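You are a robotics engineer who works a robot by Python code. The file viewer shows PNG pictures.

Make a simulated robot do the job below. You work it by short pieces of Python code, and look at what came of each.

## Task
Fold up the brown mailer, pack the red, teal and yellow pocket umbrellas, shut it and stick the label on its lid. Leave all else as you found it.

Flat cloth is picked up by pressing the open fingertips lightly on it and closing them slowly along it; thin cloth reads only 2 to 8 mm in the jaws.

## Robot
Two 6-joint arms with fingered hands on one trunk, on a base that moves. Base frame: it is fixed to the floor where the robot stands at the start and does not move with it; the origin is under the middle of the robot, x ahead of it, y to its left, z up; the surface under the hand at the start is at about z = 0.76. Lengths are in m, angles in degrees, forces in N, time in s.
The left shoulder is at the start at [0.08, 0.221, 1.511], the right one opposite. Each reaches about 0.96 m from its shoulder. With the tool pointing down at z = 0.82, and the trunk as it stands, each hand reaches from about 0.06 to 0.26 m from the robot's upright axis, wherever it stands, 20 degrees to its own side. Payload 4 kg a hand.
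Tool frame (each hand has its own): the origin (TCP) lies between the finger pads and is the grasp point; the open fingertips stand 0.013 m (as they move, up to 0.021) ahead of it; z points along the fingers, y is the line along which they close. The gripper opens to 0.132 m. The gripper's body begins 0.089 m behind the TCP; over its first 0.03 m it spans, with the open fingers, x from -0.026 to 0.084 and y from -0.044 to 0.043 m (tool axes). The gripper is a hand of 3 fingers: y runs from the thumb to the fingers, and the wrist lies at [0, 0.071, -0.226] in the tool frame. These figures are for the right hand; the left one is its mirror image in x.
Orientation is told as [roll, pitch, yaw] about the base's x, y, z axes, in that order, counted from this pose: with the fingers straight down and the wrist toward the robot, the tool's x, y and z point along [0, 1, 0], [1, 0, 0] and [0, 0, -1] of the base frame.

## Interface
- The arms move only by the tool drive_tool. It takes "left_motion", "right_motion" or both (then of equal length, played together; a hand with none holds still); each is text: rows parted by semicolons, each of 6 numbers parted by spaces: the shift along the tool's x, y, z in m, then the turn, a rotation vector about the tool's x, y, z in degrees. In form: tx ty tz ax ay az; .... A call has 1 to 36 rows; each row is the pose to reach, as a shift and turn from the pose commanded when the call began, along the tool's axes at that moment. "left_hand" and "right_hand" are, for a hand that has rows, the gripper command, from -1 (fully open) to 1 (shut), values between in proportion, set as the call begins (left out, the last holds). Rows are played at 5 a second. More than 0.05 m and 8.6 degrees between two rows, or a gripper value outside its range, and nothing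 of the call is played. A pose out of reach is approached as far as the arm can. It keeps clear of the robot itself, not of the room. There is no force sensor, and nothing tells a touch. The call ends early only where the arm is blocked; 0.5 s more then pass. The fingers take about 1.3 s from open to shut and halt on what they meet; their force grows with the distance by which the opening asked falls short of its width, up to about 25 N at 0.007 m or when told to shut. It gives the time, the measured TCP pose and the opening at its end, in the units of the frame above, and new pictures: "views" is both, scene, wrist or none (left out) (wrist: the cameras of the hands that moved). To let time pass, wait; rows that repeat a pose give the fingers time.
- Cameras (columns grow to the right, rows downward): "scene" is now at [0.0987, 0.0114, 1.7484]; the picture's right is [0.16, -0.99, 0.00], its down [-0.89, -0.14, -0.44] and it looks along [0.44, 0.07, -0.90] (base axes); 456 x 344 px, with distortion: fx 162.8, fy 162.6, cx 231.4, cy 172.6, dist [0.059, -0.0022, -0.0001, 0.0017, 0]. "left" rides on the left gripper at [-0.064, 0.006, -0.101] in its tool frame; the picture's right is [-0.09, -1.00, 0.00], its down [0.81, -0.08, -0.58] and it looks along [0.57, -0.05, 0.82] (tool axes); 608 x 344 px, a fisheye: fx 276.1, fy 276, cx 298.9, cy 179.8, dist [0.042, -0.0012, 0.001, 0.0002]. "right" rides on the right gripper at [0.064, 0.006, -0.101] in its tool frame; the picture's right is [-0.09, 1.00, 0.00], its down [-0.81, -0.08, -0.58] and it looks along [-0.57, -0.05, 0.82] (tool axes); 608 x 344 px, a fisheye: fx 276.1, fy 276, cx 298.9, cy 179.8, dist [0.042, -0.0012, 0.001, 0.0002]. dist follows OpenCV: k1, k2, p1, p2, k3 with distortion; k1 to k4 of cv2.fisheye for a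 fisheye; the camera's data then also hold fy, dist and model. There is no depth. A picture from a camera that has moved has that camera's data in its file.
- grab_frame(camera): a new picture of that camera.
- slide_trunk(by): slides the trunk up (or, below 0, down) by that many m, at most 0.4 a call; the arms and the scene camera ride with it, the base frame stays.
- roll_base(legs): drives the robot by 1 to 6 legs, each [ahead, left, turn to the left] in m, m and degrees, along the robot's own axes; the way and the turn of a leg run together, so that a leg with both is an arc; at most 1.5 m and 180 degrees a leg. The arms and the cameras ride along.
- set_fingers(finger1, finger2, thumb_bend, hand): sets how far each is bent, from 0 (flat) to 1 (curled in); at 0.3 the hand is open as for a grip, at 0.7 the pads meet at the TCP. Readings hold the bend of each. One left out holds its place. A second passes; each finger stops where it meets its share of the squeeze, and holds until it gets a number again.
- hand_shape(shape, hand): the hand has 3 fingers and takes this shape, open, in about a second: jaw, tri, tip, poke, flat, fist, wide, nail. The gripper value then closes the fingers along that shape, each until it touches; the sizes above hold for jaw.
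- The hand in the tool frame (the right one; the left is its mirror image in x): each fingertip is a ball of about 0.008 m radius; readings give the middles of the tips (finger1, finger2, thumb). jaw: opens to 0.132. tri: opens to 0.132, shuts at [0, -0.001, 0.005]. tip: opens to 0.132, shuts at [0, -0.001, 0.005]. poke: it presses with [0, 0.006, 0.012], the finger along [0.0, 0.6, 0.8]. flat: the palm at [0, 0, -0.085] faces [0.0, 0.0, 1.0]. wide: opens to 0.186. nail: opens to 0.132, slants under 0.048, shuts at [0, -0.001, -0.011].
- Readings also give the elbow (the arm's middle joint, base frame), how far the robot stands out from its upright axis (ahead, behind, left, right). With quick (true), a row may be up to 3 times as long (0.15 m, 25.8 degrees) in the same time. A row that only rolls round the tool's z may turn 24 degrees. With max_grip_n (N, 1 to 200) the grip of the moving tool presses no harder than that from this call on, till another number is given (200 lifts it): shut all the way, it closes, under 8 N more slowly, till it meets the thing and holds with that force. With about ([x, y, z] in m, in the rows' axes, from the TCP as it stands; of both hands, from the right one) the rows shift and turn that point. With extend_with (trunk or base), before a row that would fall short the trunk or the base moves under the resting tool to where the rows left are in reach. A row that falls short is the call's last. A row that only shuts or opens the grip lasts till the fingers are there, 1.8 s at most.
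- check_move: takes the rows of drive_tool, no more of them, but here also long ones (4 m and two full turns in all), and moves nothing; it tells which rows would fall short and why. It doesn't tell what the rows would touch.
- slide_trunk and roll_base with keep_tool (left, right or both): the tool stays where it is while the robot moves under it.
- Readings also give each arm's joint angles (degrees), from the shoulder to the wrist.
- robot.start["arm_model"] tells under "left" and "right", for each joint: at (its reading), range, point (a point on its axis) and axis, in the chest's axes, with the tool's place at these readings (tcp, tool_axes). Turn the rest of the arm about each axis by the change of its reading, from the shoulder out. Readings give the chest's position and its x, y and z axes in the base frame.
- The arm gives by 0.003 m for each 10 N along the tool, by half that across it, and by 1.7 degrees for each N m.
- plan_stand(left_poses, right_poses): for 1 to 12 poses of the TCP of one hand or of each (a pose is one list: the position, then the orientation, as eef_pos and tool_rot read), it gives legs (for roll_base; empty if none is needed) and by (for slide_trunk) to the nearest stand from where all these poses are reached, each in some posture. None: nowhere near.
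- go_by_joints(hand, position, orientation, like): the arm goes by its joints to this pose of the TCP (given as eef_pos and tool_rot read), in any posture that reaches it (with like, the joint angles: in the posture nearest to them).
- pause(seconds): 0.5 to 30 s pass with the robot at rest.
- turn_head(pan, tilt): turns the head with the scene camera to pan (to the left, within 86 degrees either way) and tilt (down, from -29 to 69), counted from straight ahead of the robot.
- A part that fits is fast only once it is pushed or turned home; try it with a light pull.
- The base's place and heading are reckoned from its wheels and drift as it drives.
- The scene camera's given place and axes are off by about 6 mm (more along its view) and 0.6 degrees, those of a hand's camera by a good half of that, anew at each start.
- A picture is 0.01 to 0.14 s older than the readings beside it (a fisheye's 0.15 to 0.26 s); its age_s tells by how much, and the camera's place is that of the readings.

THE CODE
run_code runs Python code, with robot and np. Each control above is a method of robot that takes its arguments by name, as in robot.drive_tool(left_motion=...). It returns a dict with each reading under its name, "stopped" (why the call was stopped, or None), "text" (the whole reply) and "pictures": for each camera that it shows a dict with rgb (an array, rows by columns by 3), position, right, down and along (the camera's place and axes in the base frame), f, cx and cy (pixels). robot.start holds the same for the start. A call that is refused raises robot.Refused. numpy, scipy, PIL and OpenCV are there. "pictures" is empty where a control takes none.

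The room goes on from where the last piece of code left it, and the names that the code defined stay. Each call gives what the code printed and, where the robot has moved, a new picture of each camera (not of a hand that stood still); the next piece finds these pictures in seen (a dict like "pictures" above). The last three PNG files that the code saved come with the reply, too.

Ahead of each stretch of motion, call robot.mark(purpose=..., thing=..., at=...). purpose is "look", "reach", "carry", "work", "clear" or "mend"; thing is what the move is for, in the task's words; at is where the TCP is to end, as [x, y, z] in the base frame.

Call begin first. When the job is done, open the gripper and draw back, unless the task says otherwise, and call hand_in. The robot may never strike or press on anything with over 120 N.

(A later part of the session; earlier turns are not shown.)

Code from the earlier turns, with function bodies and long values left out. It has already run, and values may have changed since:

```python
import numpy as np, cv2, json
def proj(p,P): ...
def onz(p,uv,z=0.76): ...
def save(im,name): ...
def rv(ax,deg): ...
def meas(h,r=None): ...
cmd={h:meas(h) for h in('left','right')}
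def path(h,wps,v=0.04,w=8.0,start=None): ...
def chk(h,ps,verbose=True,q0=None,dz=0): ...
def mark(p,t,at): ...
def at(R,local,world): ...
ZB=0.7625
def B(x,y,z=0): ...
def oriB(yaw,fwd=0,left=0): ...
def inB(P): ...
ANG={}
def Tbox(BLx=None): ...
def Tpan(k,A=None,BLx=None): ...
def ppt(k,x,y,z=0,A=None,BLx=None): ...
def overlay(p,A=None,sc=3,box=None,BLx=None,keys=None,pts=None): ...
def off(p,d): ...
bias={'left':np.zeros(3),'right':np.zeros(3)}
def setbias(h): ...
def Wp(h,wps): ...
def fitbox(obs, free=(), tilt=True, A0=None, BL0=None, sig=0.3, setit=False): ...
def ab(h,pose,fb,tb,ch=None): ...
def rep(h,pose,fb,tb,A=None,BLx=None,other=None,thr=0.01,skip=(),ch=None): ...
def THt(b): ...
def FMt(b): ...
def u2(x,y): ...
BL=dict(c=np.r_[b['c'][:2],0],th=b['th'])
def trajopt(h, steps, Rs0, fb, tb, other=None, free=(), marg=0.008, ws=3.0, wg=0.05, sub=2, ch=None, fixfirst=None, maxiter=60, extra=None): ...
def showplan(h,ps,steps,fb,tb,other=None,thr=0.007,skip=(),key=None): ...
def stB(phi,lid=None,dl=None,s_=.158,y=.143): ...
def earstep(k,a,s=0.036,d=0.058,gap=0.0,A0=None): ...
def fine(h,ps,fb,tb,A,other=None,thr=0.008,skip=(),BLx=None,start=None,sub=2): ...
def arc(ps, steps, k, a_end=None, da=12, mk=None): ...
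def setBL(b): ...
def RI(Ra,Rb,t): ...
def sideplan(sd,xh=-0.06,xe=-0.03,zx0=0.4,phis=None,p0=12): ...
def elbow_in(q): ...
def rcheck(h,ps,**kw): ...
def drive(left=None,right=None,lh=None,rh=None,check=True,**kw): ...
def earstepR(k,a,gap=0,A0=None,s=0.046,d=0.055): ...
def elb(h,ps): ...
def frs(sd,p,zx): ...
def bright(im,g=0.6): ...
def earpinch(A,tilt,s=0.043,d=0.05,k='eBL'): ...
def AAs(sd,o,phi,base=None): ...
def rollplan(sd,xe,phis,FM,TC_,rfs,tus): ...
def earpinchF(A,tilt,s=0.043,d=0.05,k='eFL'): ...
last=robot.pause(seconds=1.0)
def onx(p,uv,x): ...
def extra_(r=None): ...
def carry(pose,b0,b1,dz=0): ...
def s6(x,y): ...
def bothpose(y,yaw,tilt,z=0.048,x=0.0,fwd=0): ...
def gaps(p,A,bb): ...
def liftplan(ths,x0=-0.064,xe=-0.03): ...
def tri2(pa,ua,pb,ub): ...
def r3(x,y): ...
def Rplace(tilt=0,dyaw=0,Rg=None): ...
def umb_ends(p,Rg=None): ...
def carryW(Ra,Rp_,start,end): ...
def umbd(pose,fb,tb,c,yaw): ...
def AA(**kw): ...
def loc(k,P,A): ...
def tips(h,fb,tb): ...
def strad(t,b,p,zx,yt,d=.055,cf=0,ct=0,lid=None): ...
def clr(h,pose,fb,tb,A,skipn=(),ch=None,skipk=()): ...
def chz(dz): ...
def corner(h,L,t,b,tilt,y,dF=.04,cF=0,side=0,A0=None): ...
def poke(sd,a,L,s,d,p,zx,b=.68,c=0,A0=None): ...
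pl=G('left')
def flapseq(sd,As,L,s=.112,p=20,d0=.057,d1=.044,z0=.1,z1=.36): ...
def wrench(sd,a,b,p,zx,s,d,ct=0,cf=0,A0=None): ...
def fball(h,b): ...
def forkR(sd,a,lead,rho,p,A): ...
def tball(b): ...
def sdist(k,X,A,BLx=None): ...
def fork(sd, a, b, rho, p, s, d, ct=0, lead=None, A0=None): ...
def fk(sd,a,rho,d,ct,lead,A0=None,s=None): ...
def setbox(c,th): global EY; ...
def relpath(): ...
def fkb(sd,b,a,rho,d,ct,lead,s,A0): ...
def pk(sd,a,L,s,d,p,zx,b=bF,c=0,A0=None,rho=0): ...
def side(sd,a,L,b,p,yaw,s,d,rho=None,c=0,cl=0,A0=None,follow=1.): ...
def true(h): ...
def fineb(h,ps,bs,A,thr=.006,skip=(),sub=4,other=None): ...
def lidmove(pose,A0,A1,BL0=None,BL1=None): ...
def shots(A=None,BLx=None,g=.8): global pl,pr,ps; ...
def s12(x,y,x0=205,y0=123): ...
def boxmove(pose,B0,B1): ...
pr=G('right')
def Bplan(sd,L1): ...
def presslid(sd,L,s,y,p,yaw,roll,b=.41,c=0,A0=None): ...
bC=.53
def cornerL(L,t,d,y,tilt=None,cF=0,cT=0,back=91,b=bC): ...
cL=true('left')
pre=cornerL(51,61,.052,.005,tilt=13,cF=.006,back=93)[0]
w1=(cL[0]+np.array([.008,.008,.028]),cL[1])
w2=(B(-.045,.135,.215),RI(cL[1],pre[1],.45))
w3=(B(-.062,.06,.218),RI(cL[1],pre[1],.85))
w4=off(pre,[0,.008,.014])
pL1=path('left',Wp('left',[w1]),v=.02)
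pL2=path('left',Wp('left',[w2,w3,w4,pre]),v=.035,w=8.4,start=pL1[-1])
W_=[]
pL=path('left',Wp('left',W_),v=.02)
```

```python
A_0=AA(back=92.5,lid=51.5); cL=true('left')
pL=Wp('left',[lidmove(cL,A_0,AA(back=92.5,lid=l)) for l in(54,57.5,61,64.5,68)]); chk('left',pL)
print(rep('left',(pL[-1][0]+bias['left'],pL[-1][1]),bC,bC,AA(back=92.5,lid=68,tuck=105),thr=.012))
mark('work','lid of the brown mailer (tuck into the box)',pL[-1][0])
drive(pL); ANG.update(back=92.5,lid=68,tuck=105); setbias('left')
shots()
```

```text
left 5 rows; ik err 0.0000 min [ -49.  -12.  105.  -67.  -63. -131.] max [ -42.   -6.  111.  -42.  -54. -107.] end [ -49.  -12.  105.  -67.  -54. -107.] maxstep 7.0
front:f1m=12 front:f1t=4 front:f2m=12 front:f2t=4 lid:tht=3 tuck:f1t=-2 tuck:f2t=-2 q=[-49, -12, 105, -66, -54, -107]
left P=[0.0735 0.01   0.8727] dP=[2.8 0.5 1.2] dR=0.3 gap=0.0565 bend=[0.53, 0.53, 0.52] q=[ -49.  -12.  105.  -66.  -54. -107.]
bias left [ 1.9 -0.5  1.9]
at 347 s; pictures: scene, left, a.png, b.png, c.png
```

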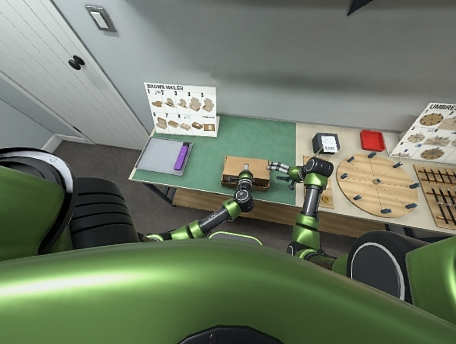

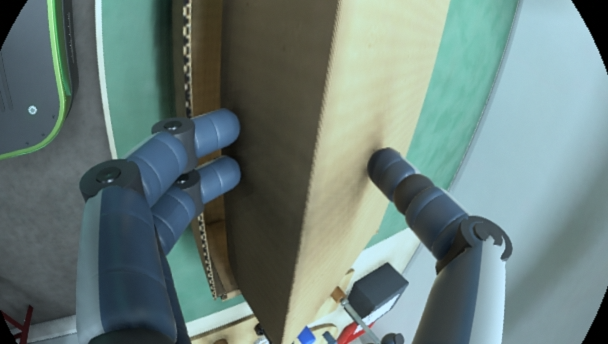

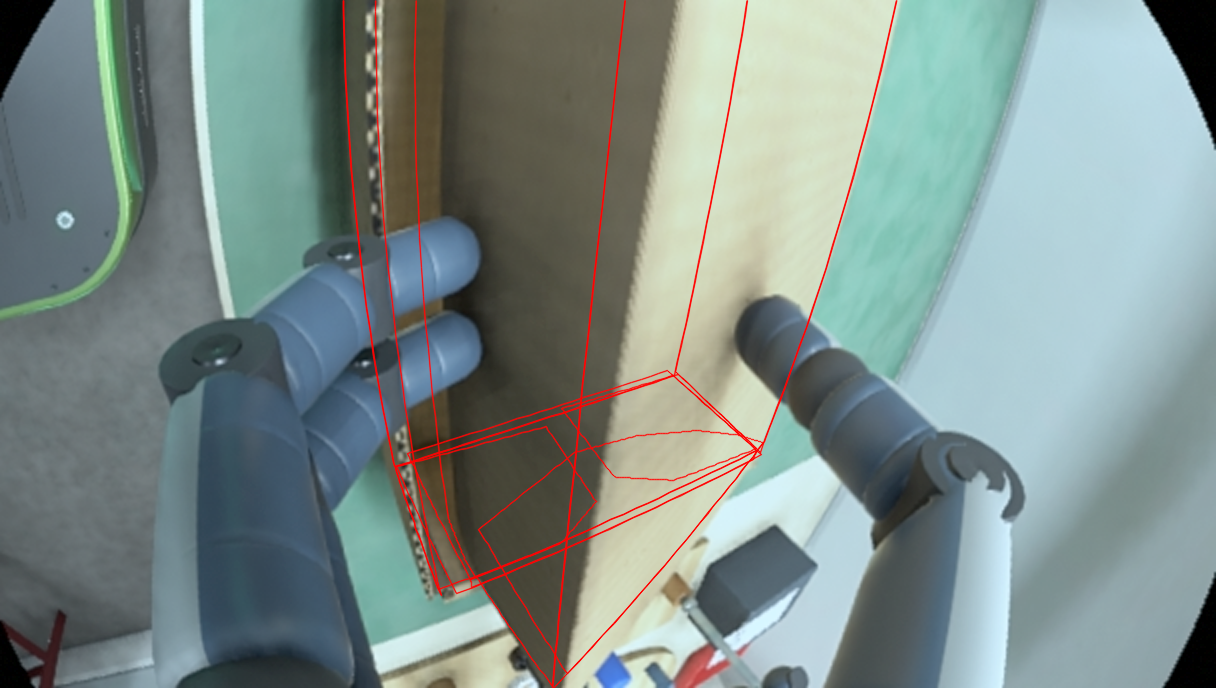

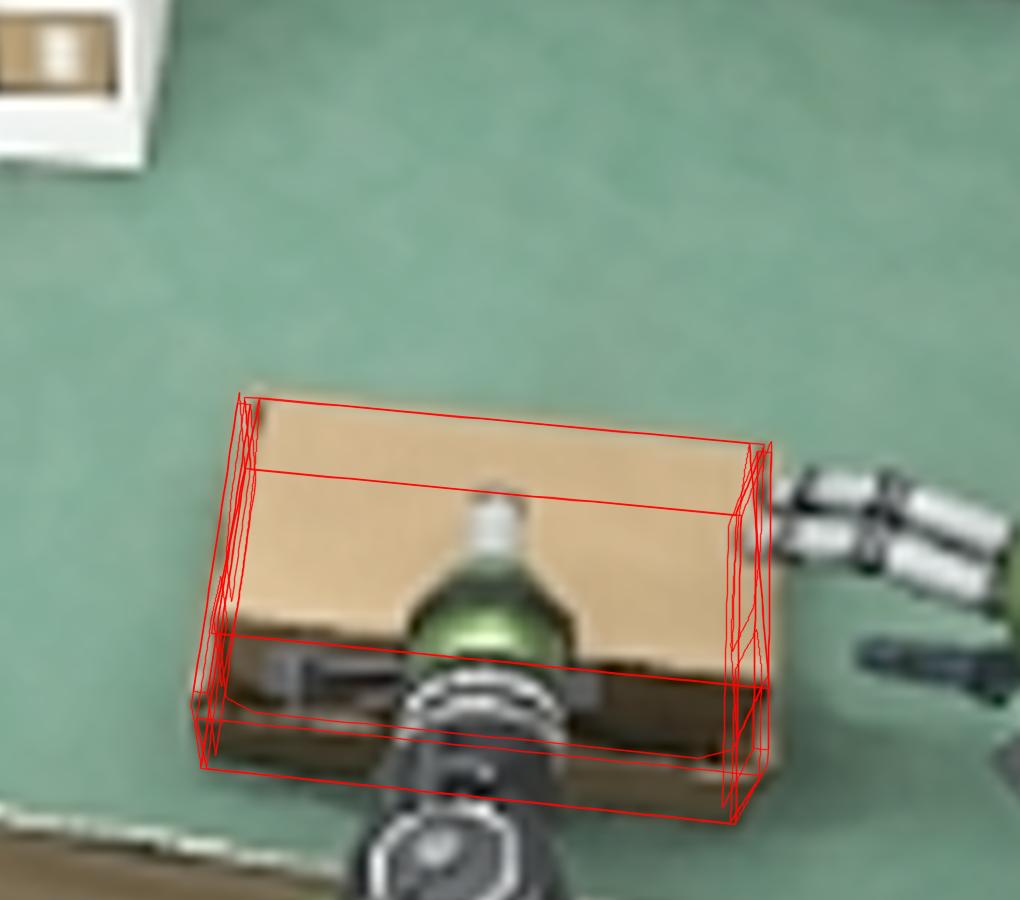

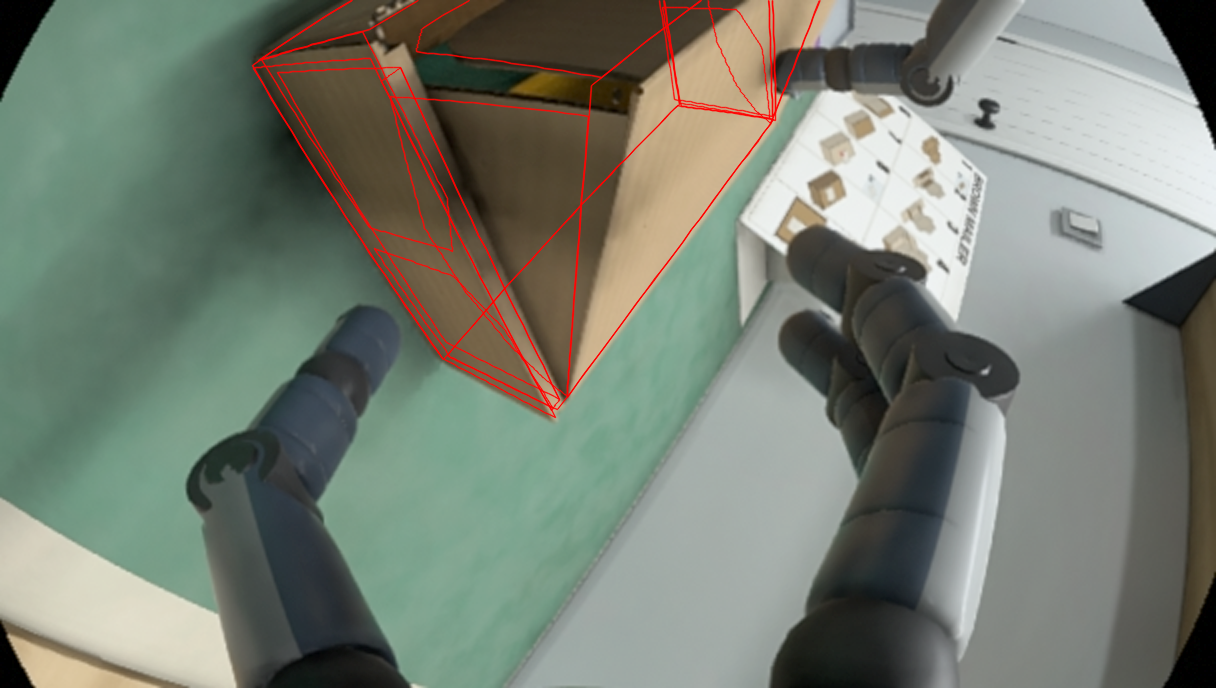

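```python
obs=[(pr,'lid',(.329,-.119),u2(641,84)),(pr,'lid',(.321,-.1205),u2(632,108)),(pr,'lid',(.164,-.1205),u2(567,397)),(pr,'base',(-.086,-.131),u2(252,62)),(pr,'base',(.086,-.131),u2(441,355)),(pr,'front',(-.163,-.128),u2(378,14)),
     (pl,'lid',(.329,-.119),u2(563,690)),(pl,'front',(-.163,-.128),u2(431,598)),(pl,'back',(.163,-.128),u2(758,449))]
b_,A_=fitbox(obs,free=('back','lid','front'),tilt=False)
P_,R_=true('left'); T_=np.linalg.inv(Tbox(b_))
for x in tips('left',.53,.525): X=P_+R_@x; print((T_@np.r_[X,1])[:3].round(4),((X-Tpan('lid',A_,b_)[:3,3])@Tpan('lid',A_,b_)[:3,:3]).round(4))
for t in(103,107,111): A_['tuck']=t; print(t,(T_@np.r_[ppt('tuck',.4,0,0,A_,b_),1])[:3].round(4),proj(pl,ppt('tuck',.4,.03,0,A_,b_)).round()*2)
A_['tuck']=107; save(bright(overlay(pl,A_,sc=2,BLx=b_),.7),'a.png'); save(bright(overlay(pr,A_,sc=2,BLx=b_),.7),'c.png')
```

```text
c [ 0.1283  0.0097 -0.0012] th 2.0 tilt [-0.7  0. ] {'back': 92.7, 'lid': 65.3, 'front': 84.8} res [1.6 3.1 2.2 2.7 1.2 1.2 4.2 2.5 1.1]
[-0.0836  0.0118  0.0882] [0.3211 0.0118 0.0516]
[-0.0832 -0.0122  0.0879] [ 0.3207 -0.0122  0.0518]
[-0.0227  0.0003  0.129 ] [ 0.2799  0.0003 -0.009 ]
103 [-0.0826  0.      0.0689] [414. 144.]
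107 [-0.0777 -0.      0.0683] [434. 142.]
111 [-0.0728  0.      0.068 ] [454. 140.]
at 347 s; pictures: a.png, c.png
```

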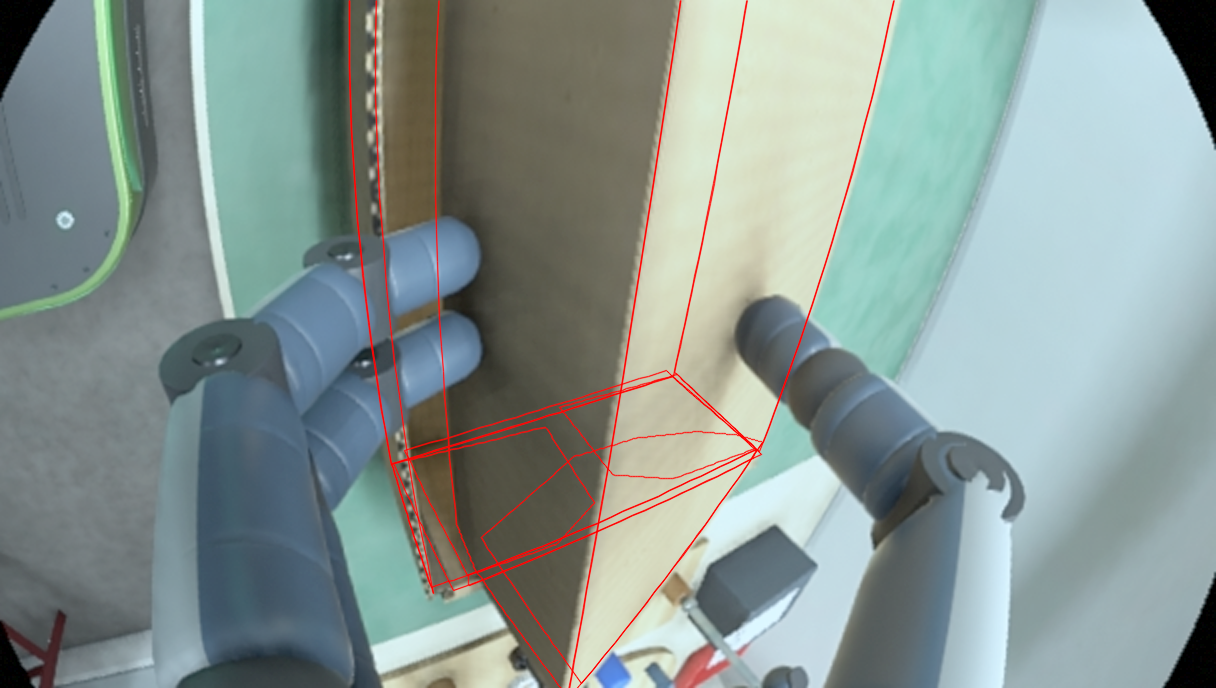

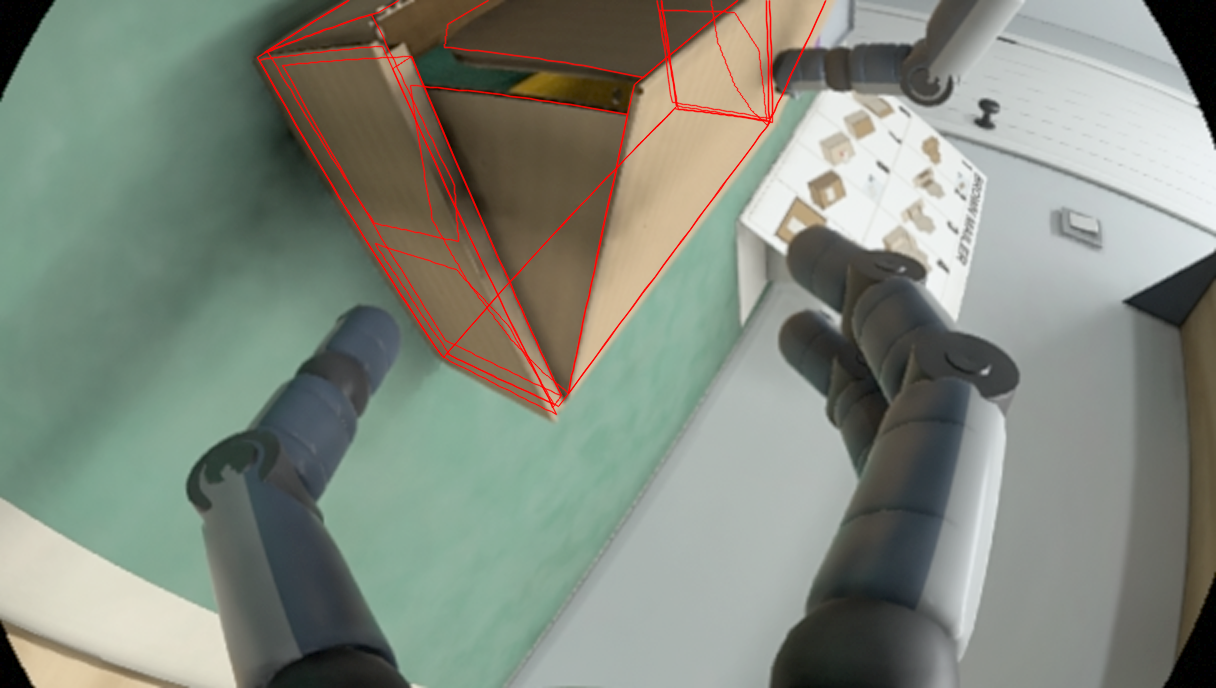

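```python
import inspect
shots(ANG)
print(true('left')); print(true('right'))
for h in ['left','right']:
    print(h, meas(h) if True else None)
b=0.53
p,R=true('left')
print('THt',THt(b),'FMt',FMt(b), tips('left',b,b))
for t in tips('left',b,b): print(inB(p+R@t))
print(last['text'][:1500] if isinstance(last,dict) else last)
```

```text
(array([0.07259679, 0.008997  , 0.87341145]), array([[ 5.23359562e-02, -8.36135005e-01,  5.46021246e-01],
       [-9.98629535e-01, -4.38199788e-02,  2.86157609e-02],
       [ 1.69263427e-16, -5.46770576e-01, -8.37282472e-01]]))
(array([ 0.11017363, -0.13685396,  0.89754501]), array([[-0.95656924,  0.08532069,  0.27873943],
       [ 0.27423933,  0.58759325,  0.76126669],
       [-0.0988336 ,  0.80464561, -0.58547191]]))
left (array([0.0734764 , 0.00998518, 0.8727    ]), array([[ 0.05248624, -0.83854461,  0.54229893],
       [-0.99861735, -0.04247884,  0.03096681],
       [-0.00293082, -0.54317445, -0.83961475]]))
right (array([ 0.10857703, -0.13948079,  0.8955    ]), array([[-0.95721868,  0.08627746,  0.27620391],
       [ 0.27317177,  0.58426985,  0.76420281],
       [-0.09544413,  0.80696031, -0.58284258]]))
THt [ 0.         -0.03621429  0.004     ] FMt [0.         0.03621429 0.005     ] [[-0.012       0.03621429  0.005     ]
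 [ 0.012       0.03621429  0.005     ]
 [ 0.         -0.03621429  0.004     ]]
[-0.08236352  0.01586904  0.08692413]
[-0.08236352 -0.00813096  0.08692413]
[-0.02226712  0.00386904  0.12736323]
time: 346.6
left_eef_pos: [0.6133, 0.0833, 0.8727]
left_tool_rot: [-0.2, 32.9, 156.2]
left_finger_gap: 0.0565
left_shape: jaw
left_bend: [0.53, 0.53, 0.52]
left_fingertips: [[-0.0115, 0.0363, 0.0053], [0.0123, 0.035, 0.0042], [0.0001, -0.0381, 0.004]]
left_joint angles: [-48.8, -11.8, 0.0, 105.3, -66.1, -54.5, -107.4]
left_elbow: [0.3534, 0.4901, 1.0421]
right_eef_pos: [0.5775, -0.066, 0.8955]
right_tool_rot: [-9.3, -53.8, 54.9]
right_finger_gap: 0.0955
right_shape: jaw
right_bend: [0.41, 0.41, 0.41]
right_fingertips: [[0.0117, 0.0553, 0.0047], [-0.0117, 0.0553, 0.0056], [-0.0003, -0.0571, 0.0046]]
right_joint angles: [9.3, -2.6, 0.0, 106.4, 13.4, -96.2, -80.9]
right_elbow: [0.1896, 0.0426, 1.0383]
left joints allow a turn about the tool's z of: [40.0, -100.0]
trunk travel left (down, up): [-0.669, 0.171]
robot x, y, heading: [0.1994, 0.2886, -25.9]
stands out: [0.525, 0.29, 0.322, 0.33]
chest position: [0.198, 0.2854, 1.4161]
chest axes: [[0.8992, -0.4376, -0.0009], [0.4376, 0.8992, 0.0002], [0.0008, -0.0006, 1.0]]
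head pan, tilt: [9.1, 63.6]
at 347 s; pictures: a.png, b.png, c.png
```

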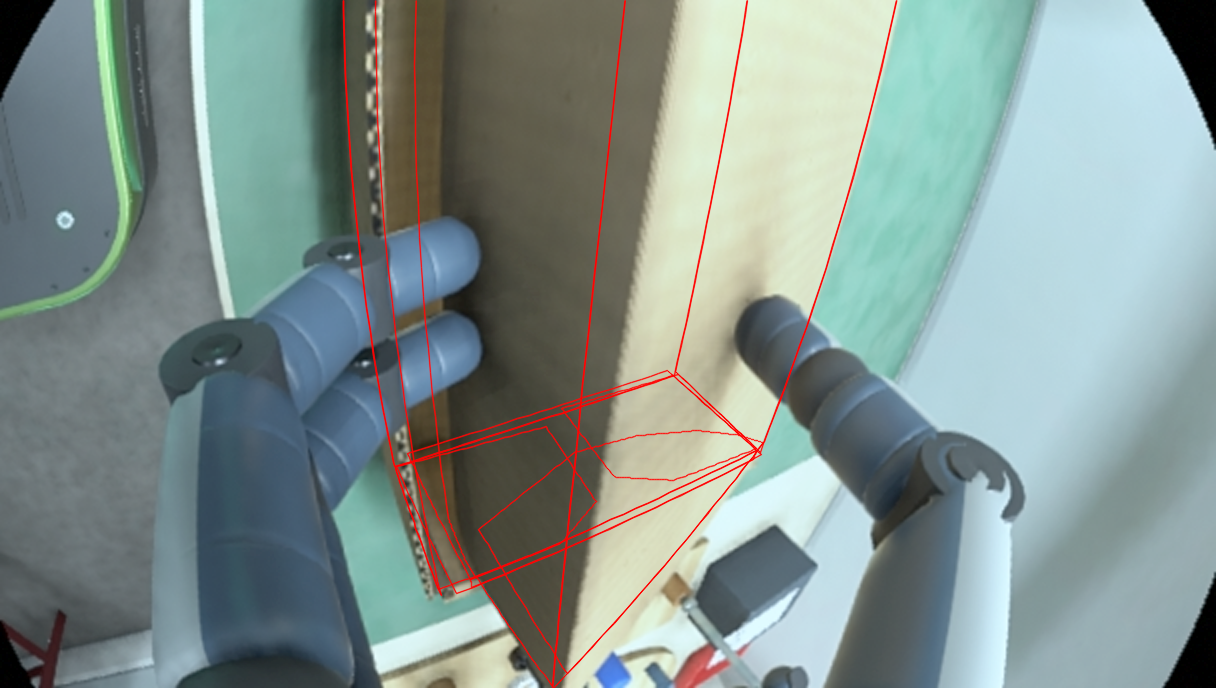

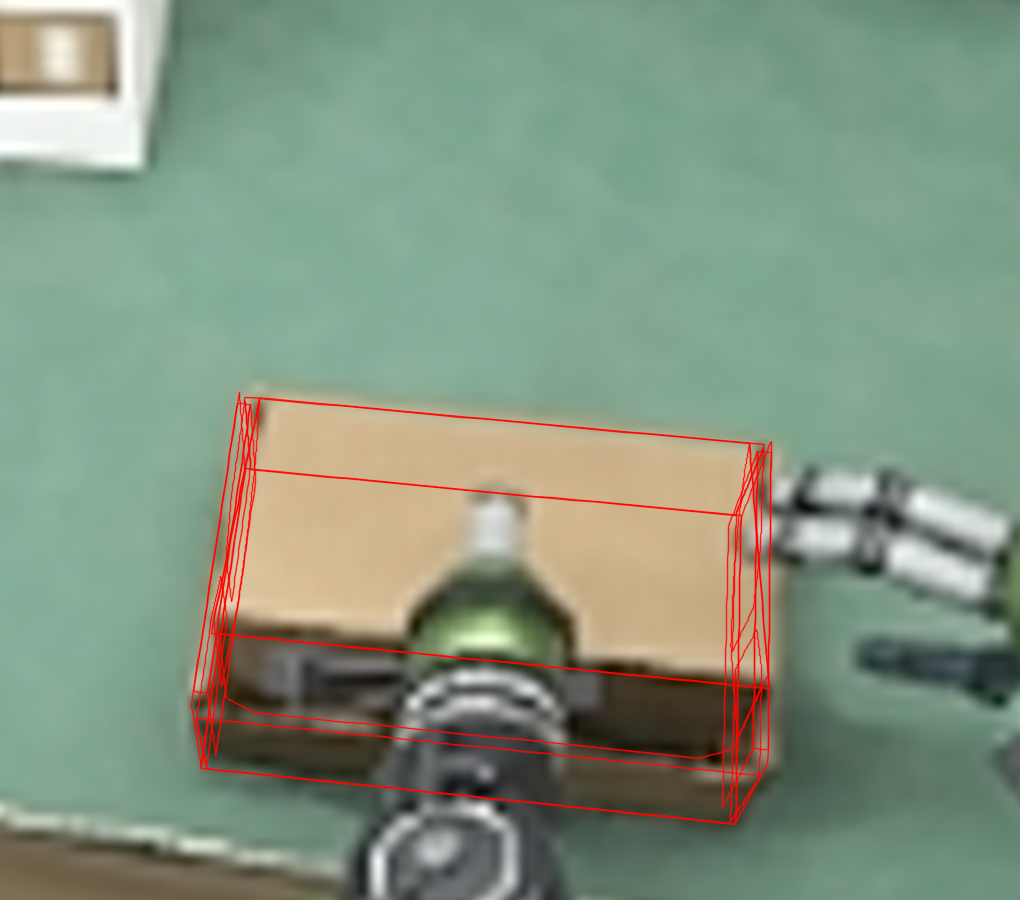

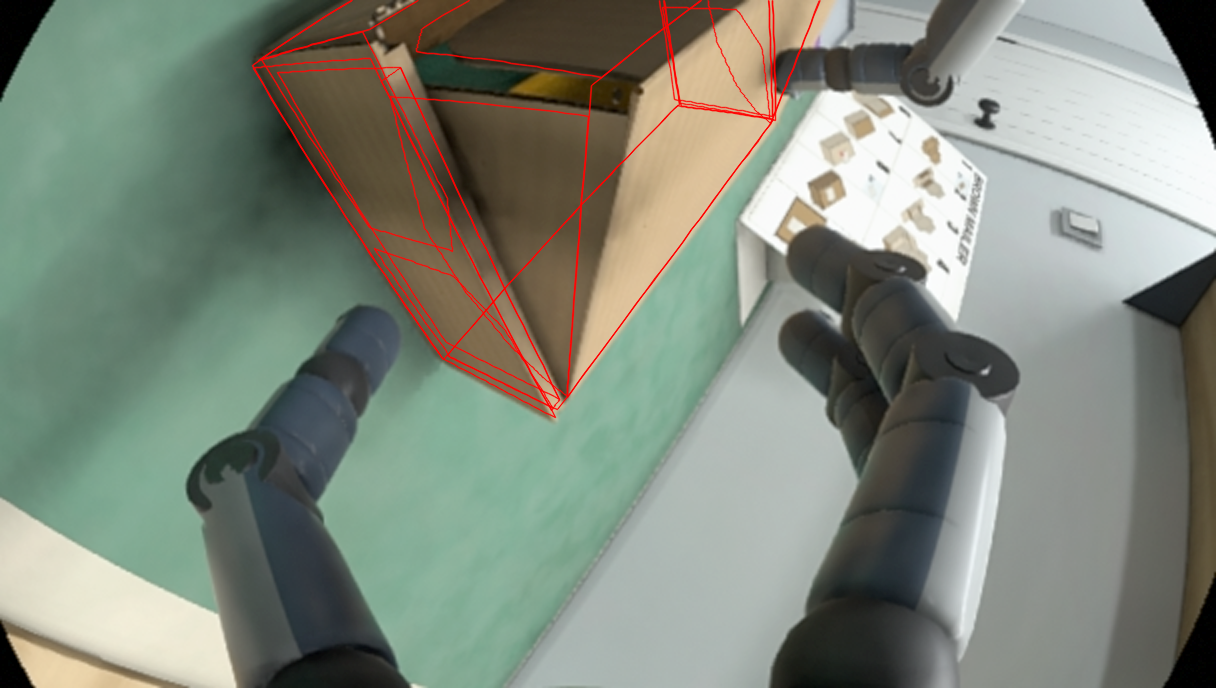

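```python
def thumbpose(L,tilt,r=0.117,dz=0,y=0.004):
    a=np.radians(L)
    P=np.array([0.0825-r*np.sin(a)+0.008*np.cos(a), y, 0.078+r*np.cos(a)+0.008*np.sin(a)+dz])
    R=oriB(-180,tilt,0)
    return at(R,THt(0.53),B(*P))
plan=[(70.5,29.5),(73,25),(78,16.5),(83,10),(88,6),(91,5)]
for L,t in plan:
    po=thumbpose(L,t)
    print(L,t,[np.round(inB(po[0]+po[1]@x),4) for x in tips('left',.53,.53)][1:], np.round(po[0],4))
    tk={70.5:104,73:101,78:98,83:95,88:92,91:90}[L]
    print('   ',rep('left',po,.53,.53,AA(lid=L-2.5,tuck=tk+2.5,front=85),thr=0.008))
wps=[thumbpose(L,t) for L,t in plan]
ps=path('left',Wp('left',wps),v=0.006,w=3)
print(len(ps)); chk('left',ps)
```

```text
70.5 29.5 [array([-0.0877, -0.008 ,  0.0881]), array([-0.0251,  0.004 ,  0.1246])] [0.0688 0.0089 0.8727]
    front:f1t=4 front:f2t=4 lid:tht=0 tuck:f1t=3 tuck:f2t=3 q=[-48, -11, 106, -61, -55, -112]
73 25 [array([-0.0923, -0.008 ,  0.0883]), array([-0.027 ,  0.004 ,  0.1199])] [0.0658 0.0088 0.8707]
    front:f1t=4 front:f2t=4 lid:tht=0 tuck:f1t=6 tuck:f2t=6 q=[-46, -10, 107, -54, -57, -118]
78 16.5 [array([-0.0994, -0.008 ,  0.0886]), array([-0.0303,  0.004 ,  0.1102])] [0.0612 0.0085 0.8662]
    front:f1t=6 front:f2t=6 lid:tht=0 q=[-43, -8, 108, -43, -61, -127]
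83 10 [array([-0.1038, -0.008 ,  0.0866]), array([-0.0327,  0.004 ,  0.1002])] [0.0584 0.0084 0.8603]
    front:f1t=7 front:f2t=7 lid:tht=0 q=[-41, -5, 107, -35, -65, -133]
88 6 [array([-0.1061, -0.008 ,  0.0815]), array([-0.0341,  0.004 ,  0.0901])] [0.0568 0.0083 0.8528]
    front:f1t=6 front:f2t=6 lid:tht=0 q=[-39, -4, 105, -31, -67, -135]
91 5 [array([-0.1067, -0.008 ,  0.0766]), array([-0.0346,  0.004 ,  0.084 ])] [0.0563 0.0083 0.8473]
    front:f1t=6 front:f2t=6 lid:tht=0 q=[-39, -4, 104, -30, -67, -135]
13
left 13 rows; ik err 0.0001 min [ -48.  -12.  104.  -64.  -67. -135.] max [ -39.   -4.  108.  -30.  -55. -109.] end [ -39.   -4.  104.  -30.  -67. -135.] maxstep 4.0
at 347 s; pictures: none, as the robot has not moved
```

```python
wps=[thumbpose(L,t) for L,t in plan[:4]]
ps=path('left',Wp('left',wps),v=0.005,w=3)
mark('work','lid of the mailer',wps[-1][0])
r=drive(left=ps)
ANG.update(lid=80.5,tuck=97,front=86)
shots(ANG)
print(meas('left')[0]-cmd['left'][0], last['left_bend'])
```

```text
left P=[0.0583 0.0099 0.8609] dP=[1.8 1.  2.4] dR=0.8 gap=0.0568 bend=[0.54, 0.53, 0.53] q=[ -41.   -6.  107.  -36.  -65. -132.]
[0.00178652 0.00104407 0.0024176 ] [0.54, 0.53, 0.53]
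at 349 s; pictures: scene, left, a.png, b.png, c.png
```

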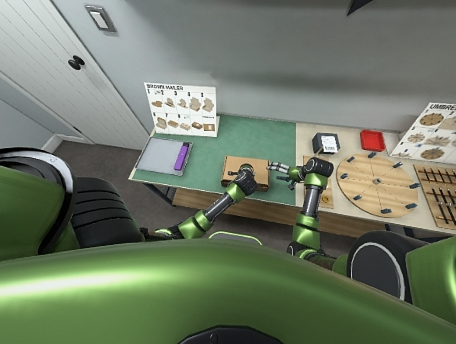

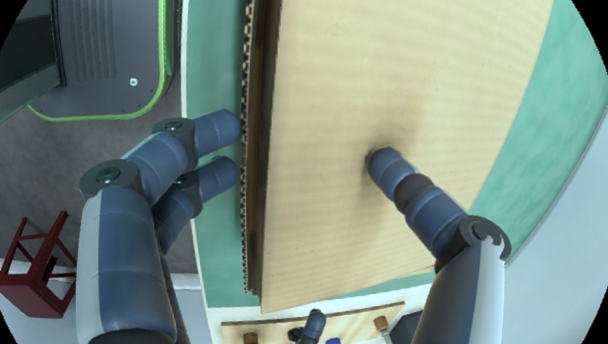

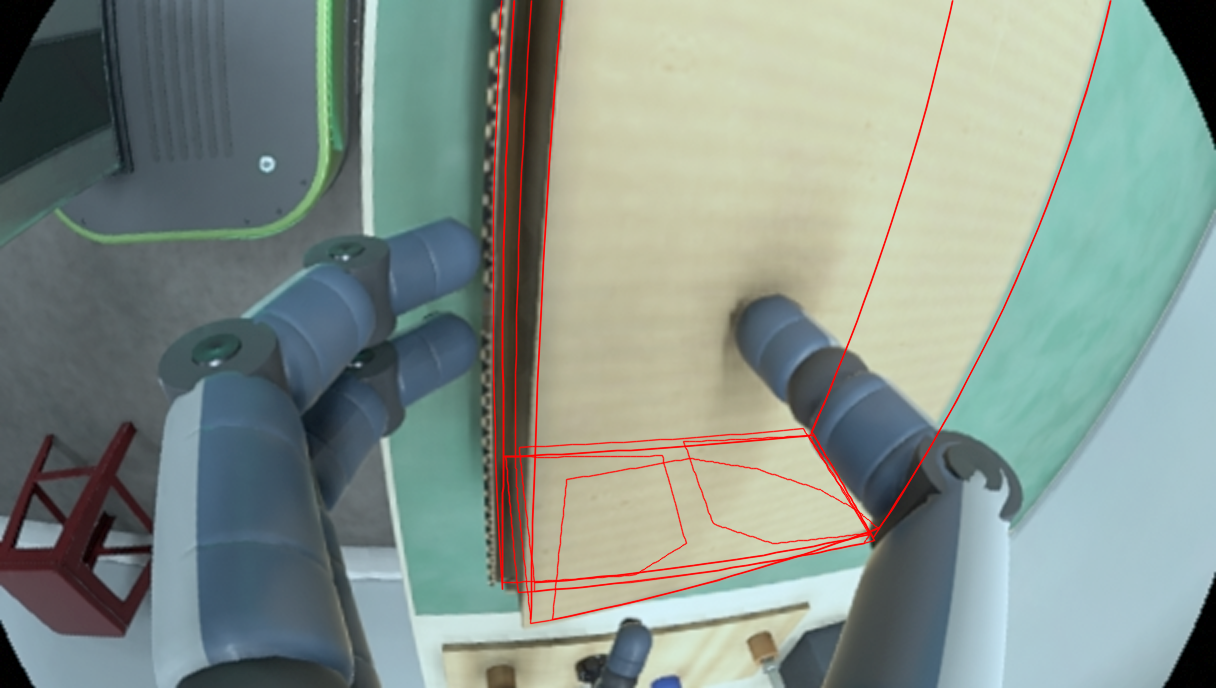

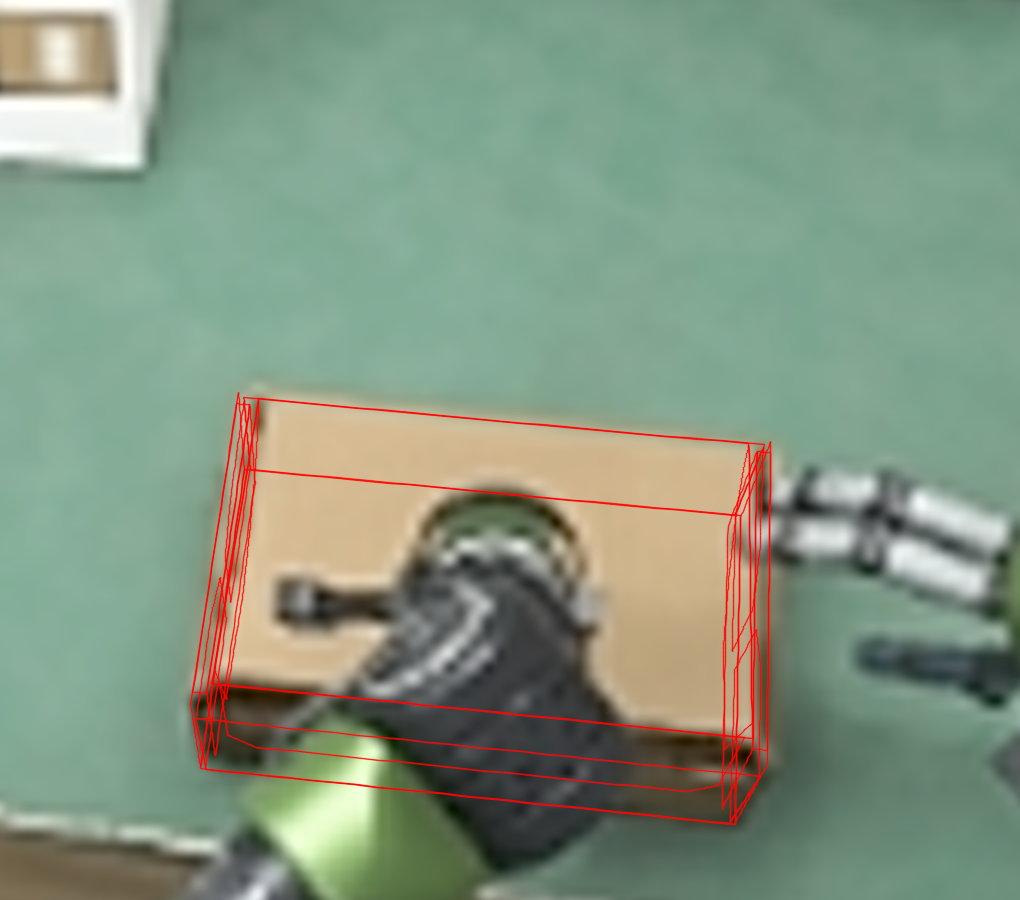

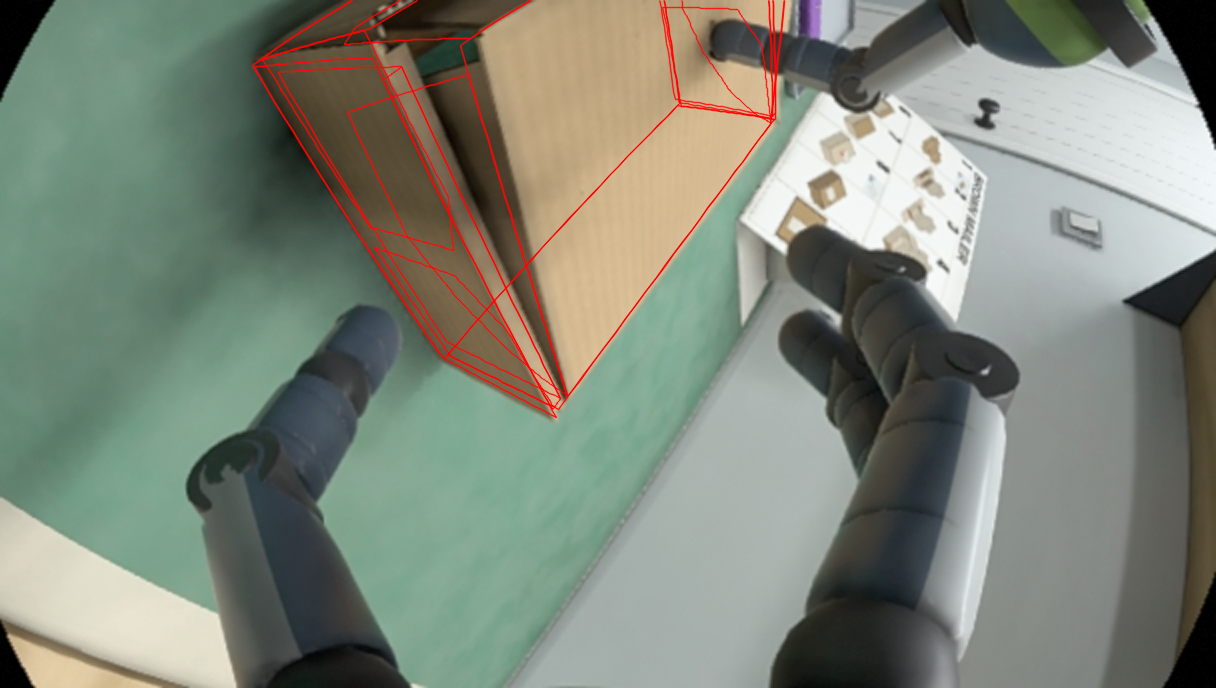

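```python
im=pl['rgb'][80:220,200:300]
import cv2
save(cv2.resize(bright(im) if False else im,None,fx=7,fy=7,interpolation=cv2.INTER_CUBIC),'a.png')
for u in [(241,150),(247,150),(243,220),(249,220),(244,70),(251,70)]:
    print(u, np.round(inB(onz(pl,u,ZB+0.078)),4))
p,R=true('left')
print([np.round(inB(p+R@t),4) for t in tips('left',.53,.53)])
```

```text
(241, 150) [[-0.0938  0.0002  0.078 ]]
(247, 150) [[-0.091   0.0002  0.078 ]]
(243, 220) [[-0.0938 -0.0453  0.078 ]]
(249, 220) [[-0.0904 -0.0455  0.078 ]]
(244, 70) [[-0.0927  0.0385  0.078 ]]
(251, 70) [[-0.0898  0.0385  0.078 ]]
[array([-0.1038,  0.016 ,  0.0866]), array([-0.1038, -0.008 ,  0.0866]), array([-0.0327,  0.004 ,  0.1002])]
at 349 s; pictures: a.png
```

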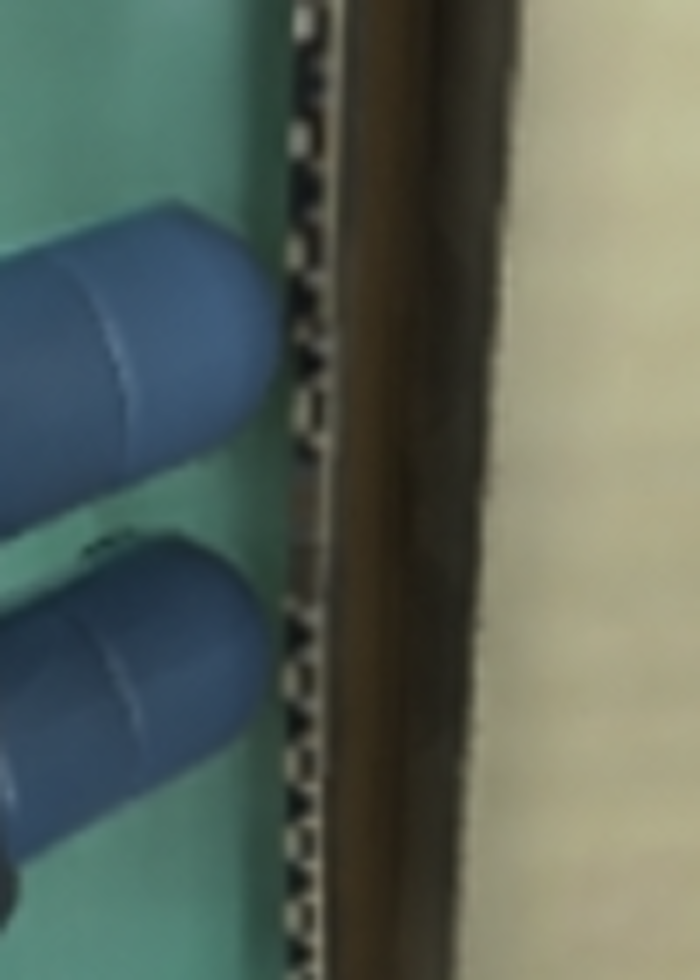

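```python
wps=[thumbpose(88,6),thumbpose(91,5)]
ps=path('left',Wp('left',wps),v=0.004,w=3)
mark('work','lid of the mailer',wps[-1][0])
r=drive(left=ps)
ANG.update(lid=88.5,tuck=91,front=86)
shots(ANG)
print(meas('left')[0]-cmd['left'][0], last['left_bend'], last['left_fingertips'])
```

```text
left P=[0.0567 0.0088 0.8483] dP=[2.3 0.  2.9] dR=0.4 gap=0.0557 bend=[0.54, 0.53, 0.53] q=[ -40.   -4.  105.  -31.  -67. -135.]
[2.25637845e-03 2.88685519e-05 2.88202468e-03] [0.54, 0.53, 0.53] [[-0.012, 0.0351, 0.005], [0.0115, 0.0354, 0.0049], [0.0, -0.0361, 0.0043]]
at 350 s; pictures: scene, left, a.png, b.png, c.png
```

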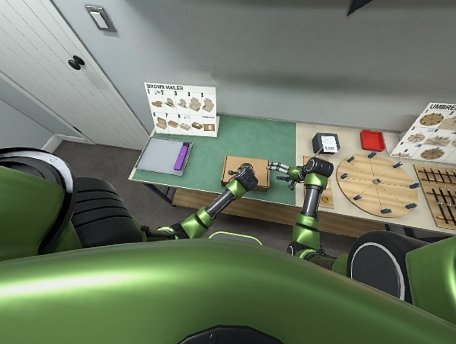

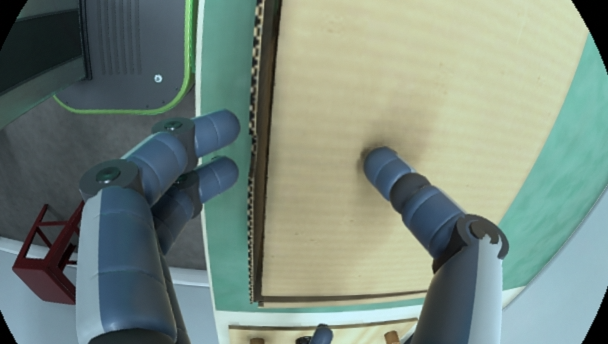

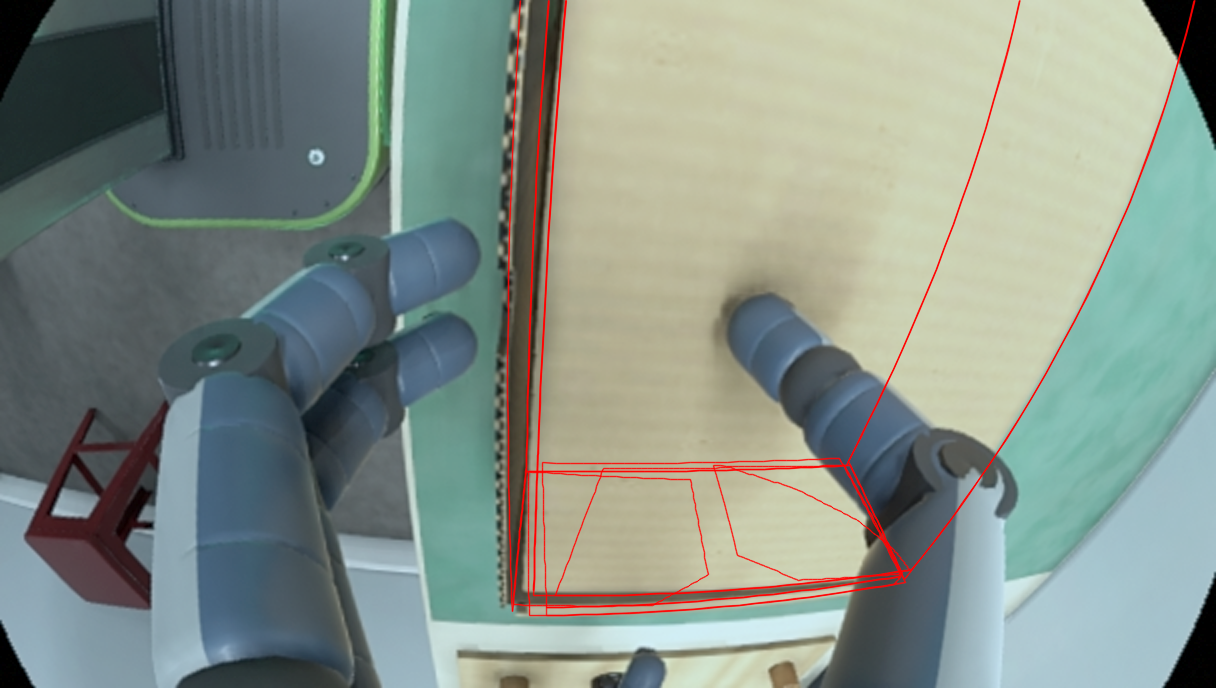

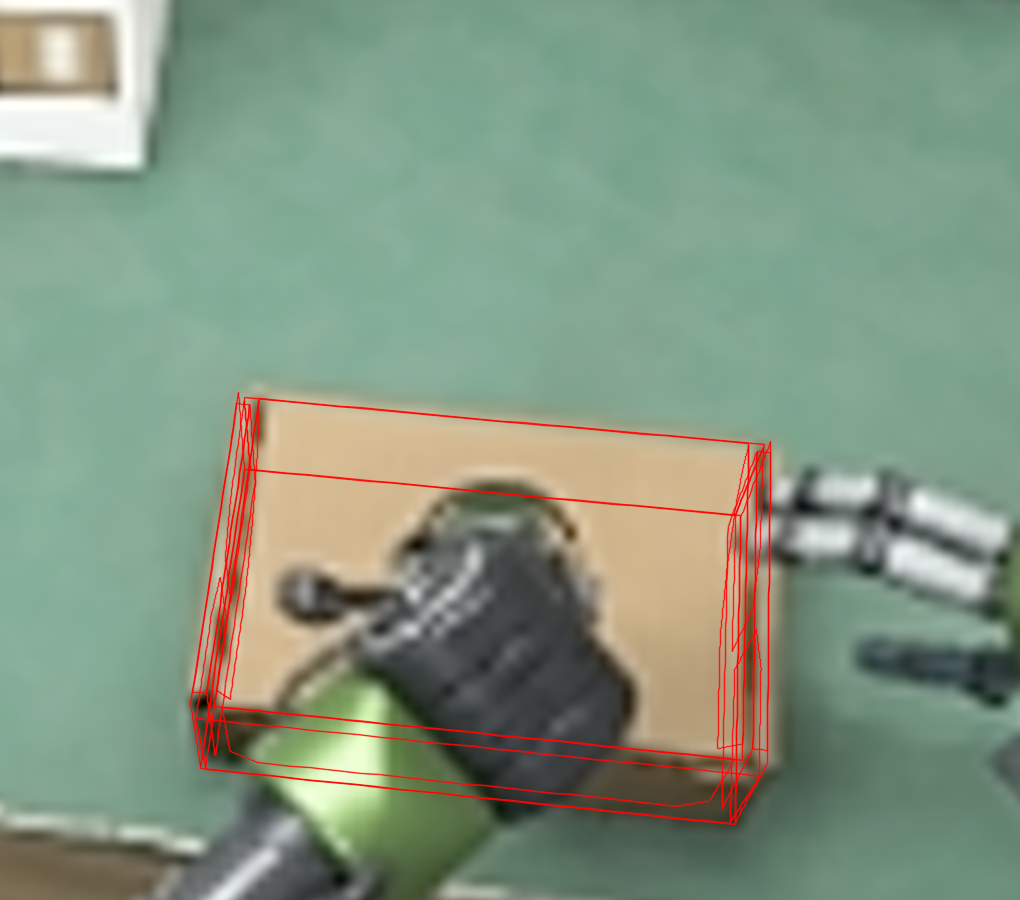

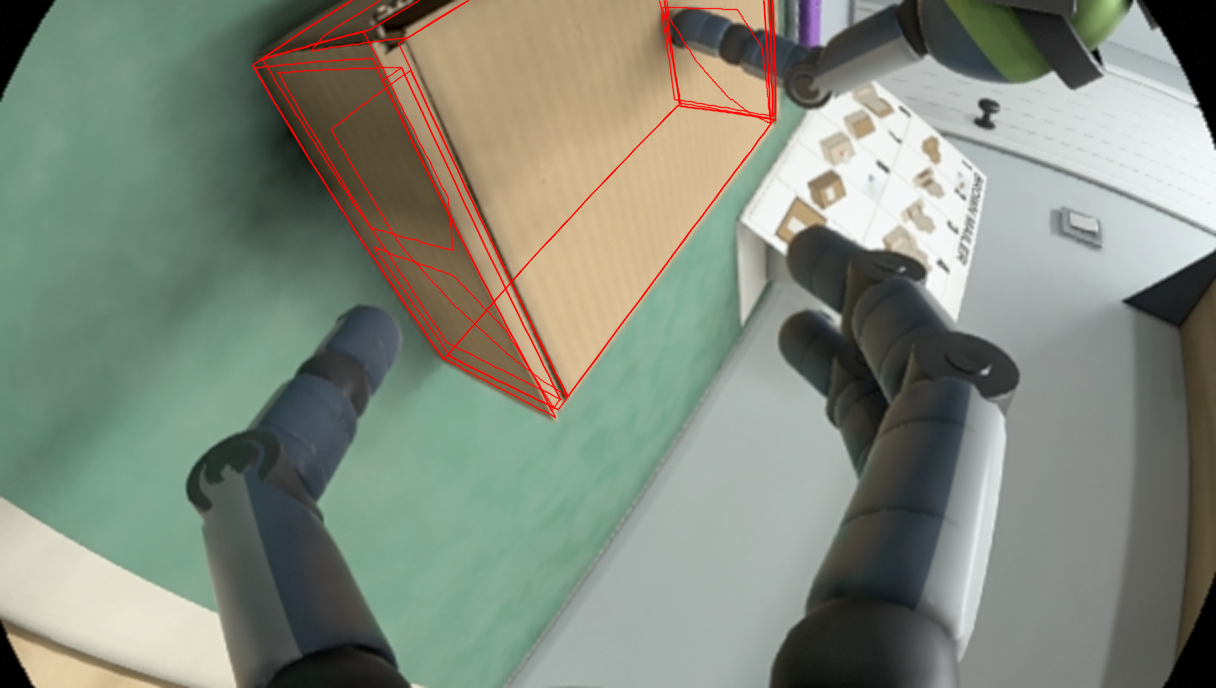

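```python
im=pr['rgb'][0:120,150:290]
save(cv2.resize(im,None,fx=8,fy=8,interpolation=cv2.INTER_CUBIC),'a.png')
im=pl['rgb'][240:344,220:440]
save(cv2.resize(im,None,fx=6,fy=6,interpolation=cv2.INTER_CUBIC),'b.png')
```

```text
at 350 s; pictures: a.png, b.png
```

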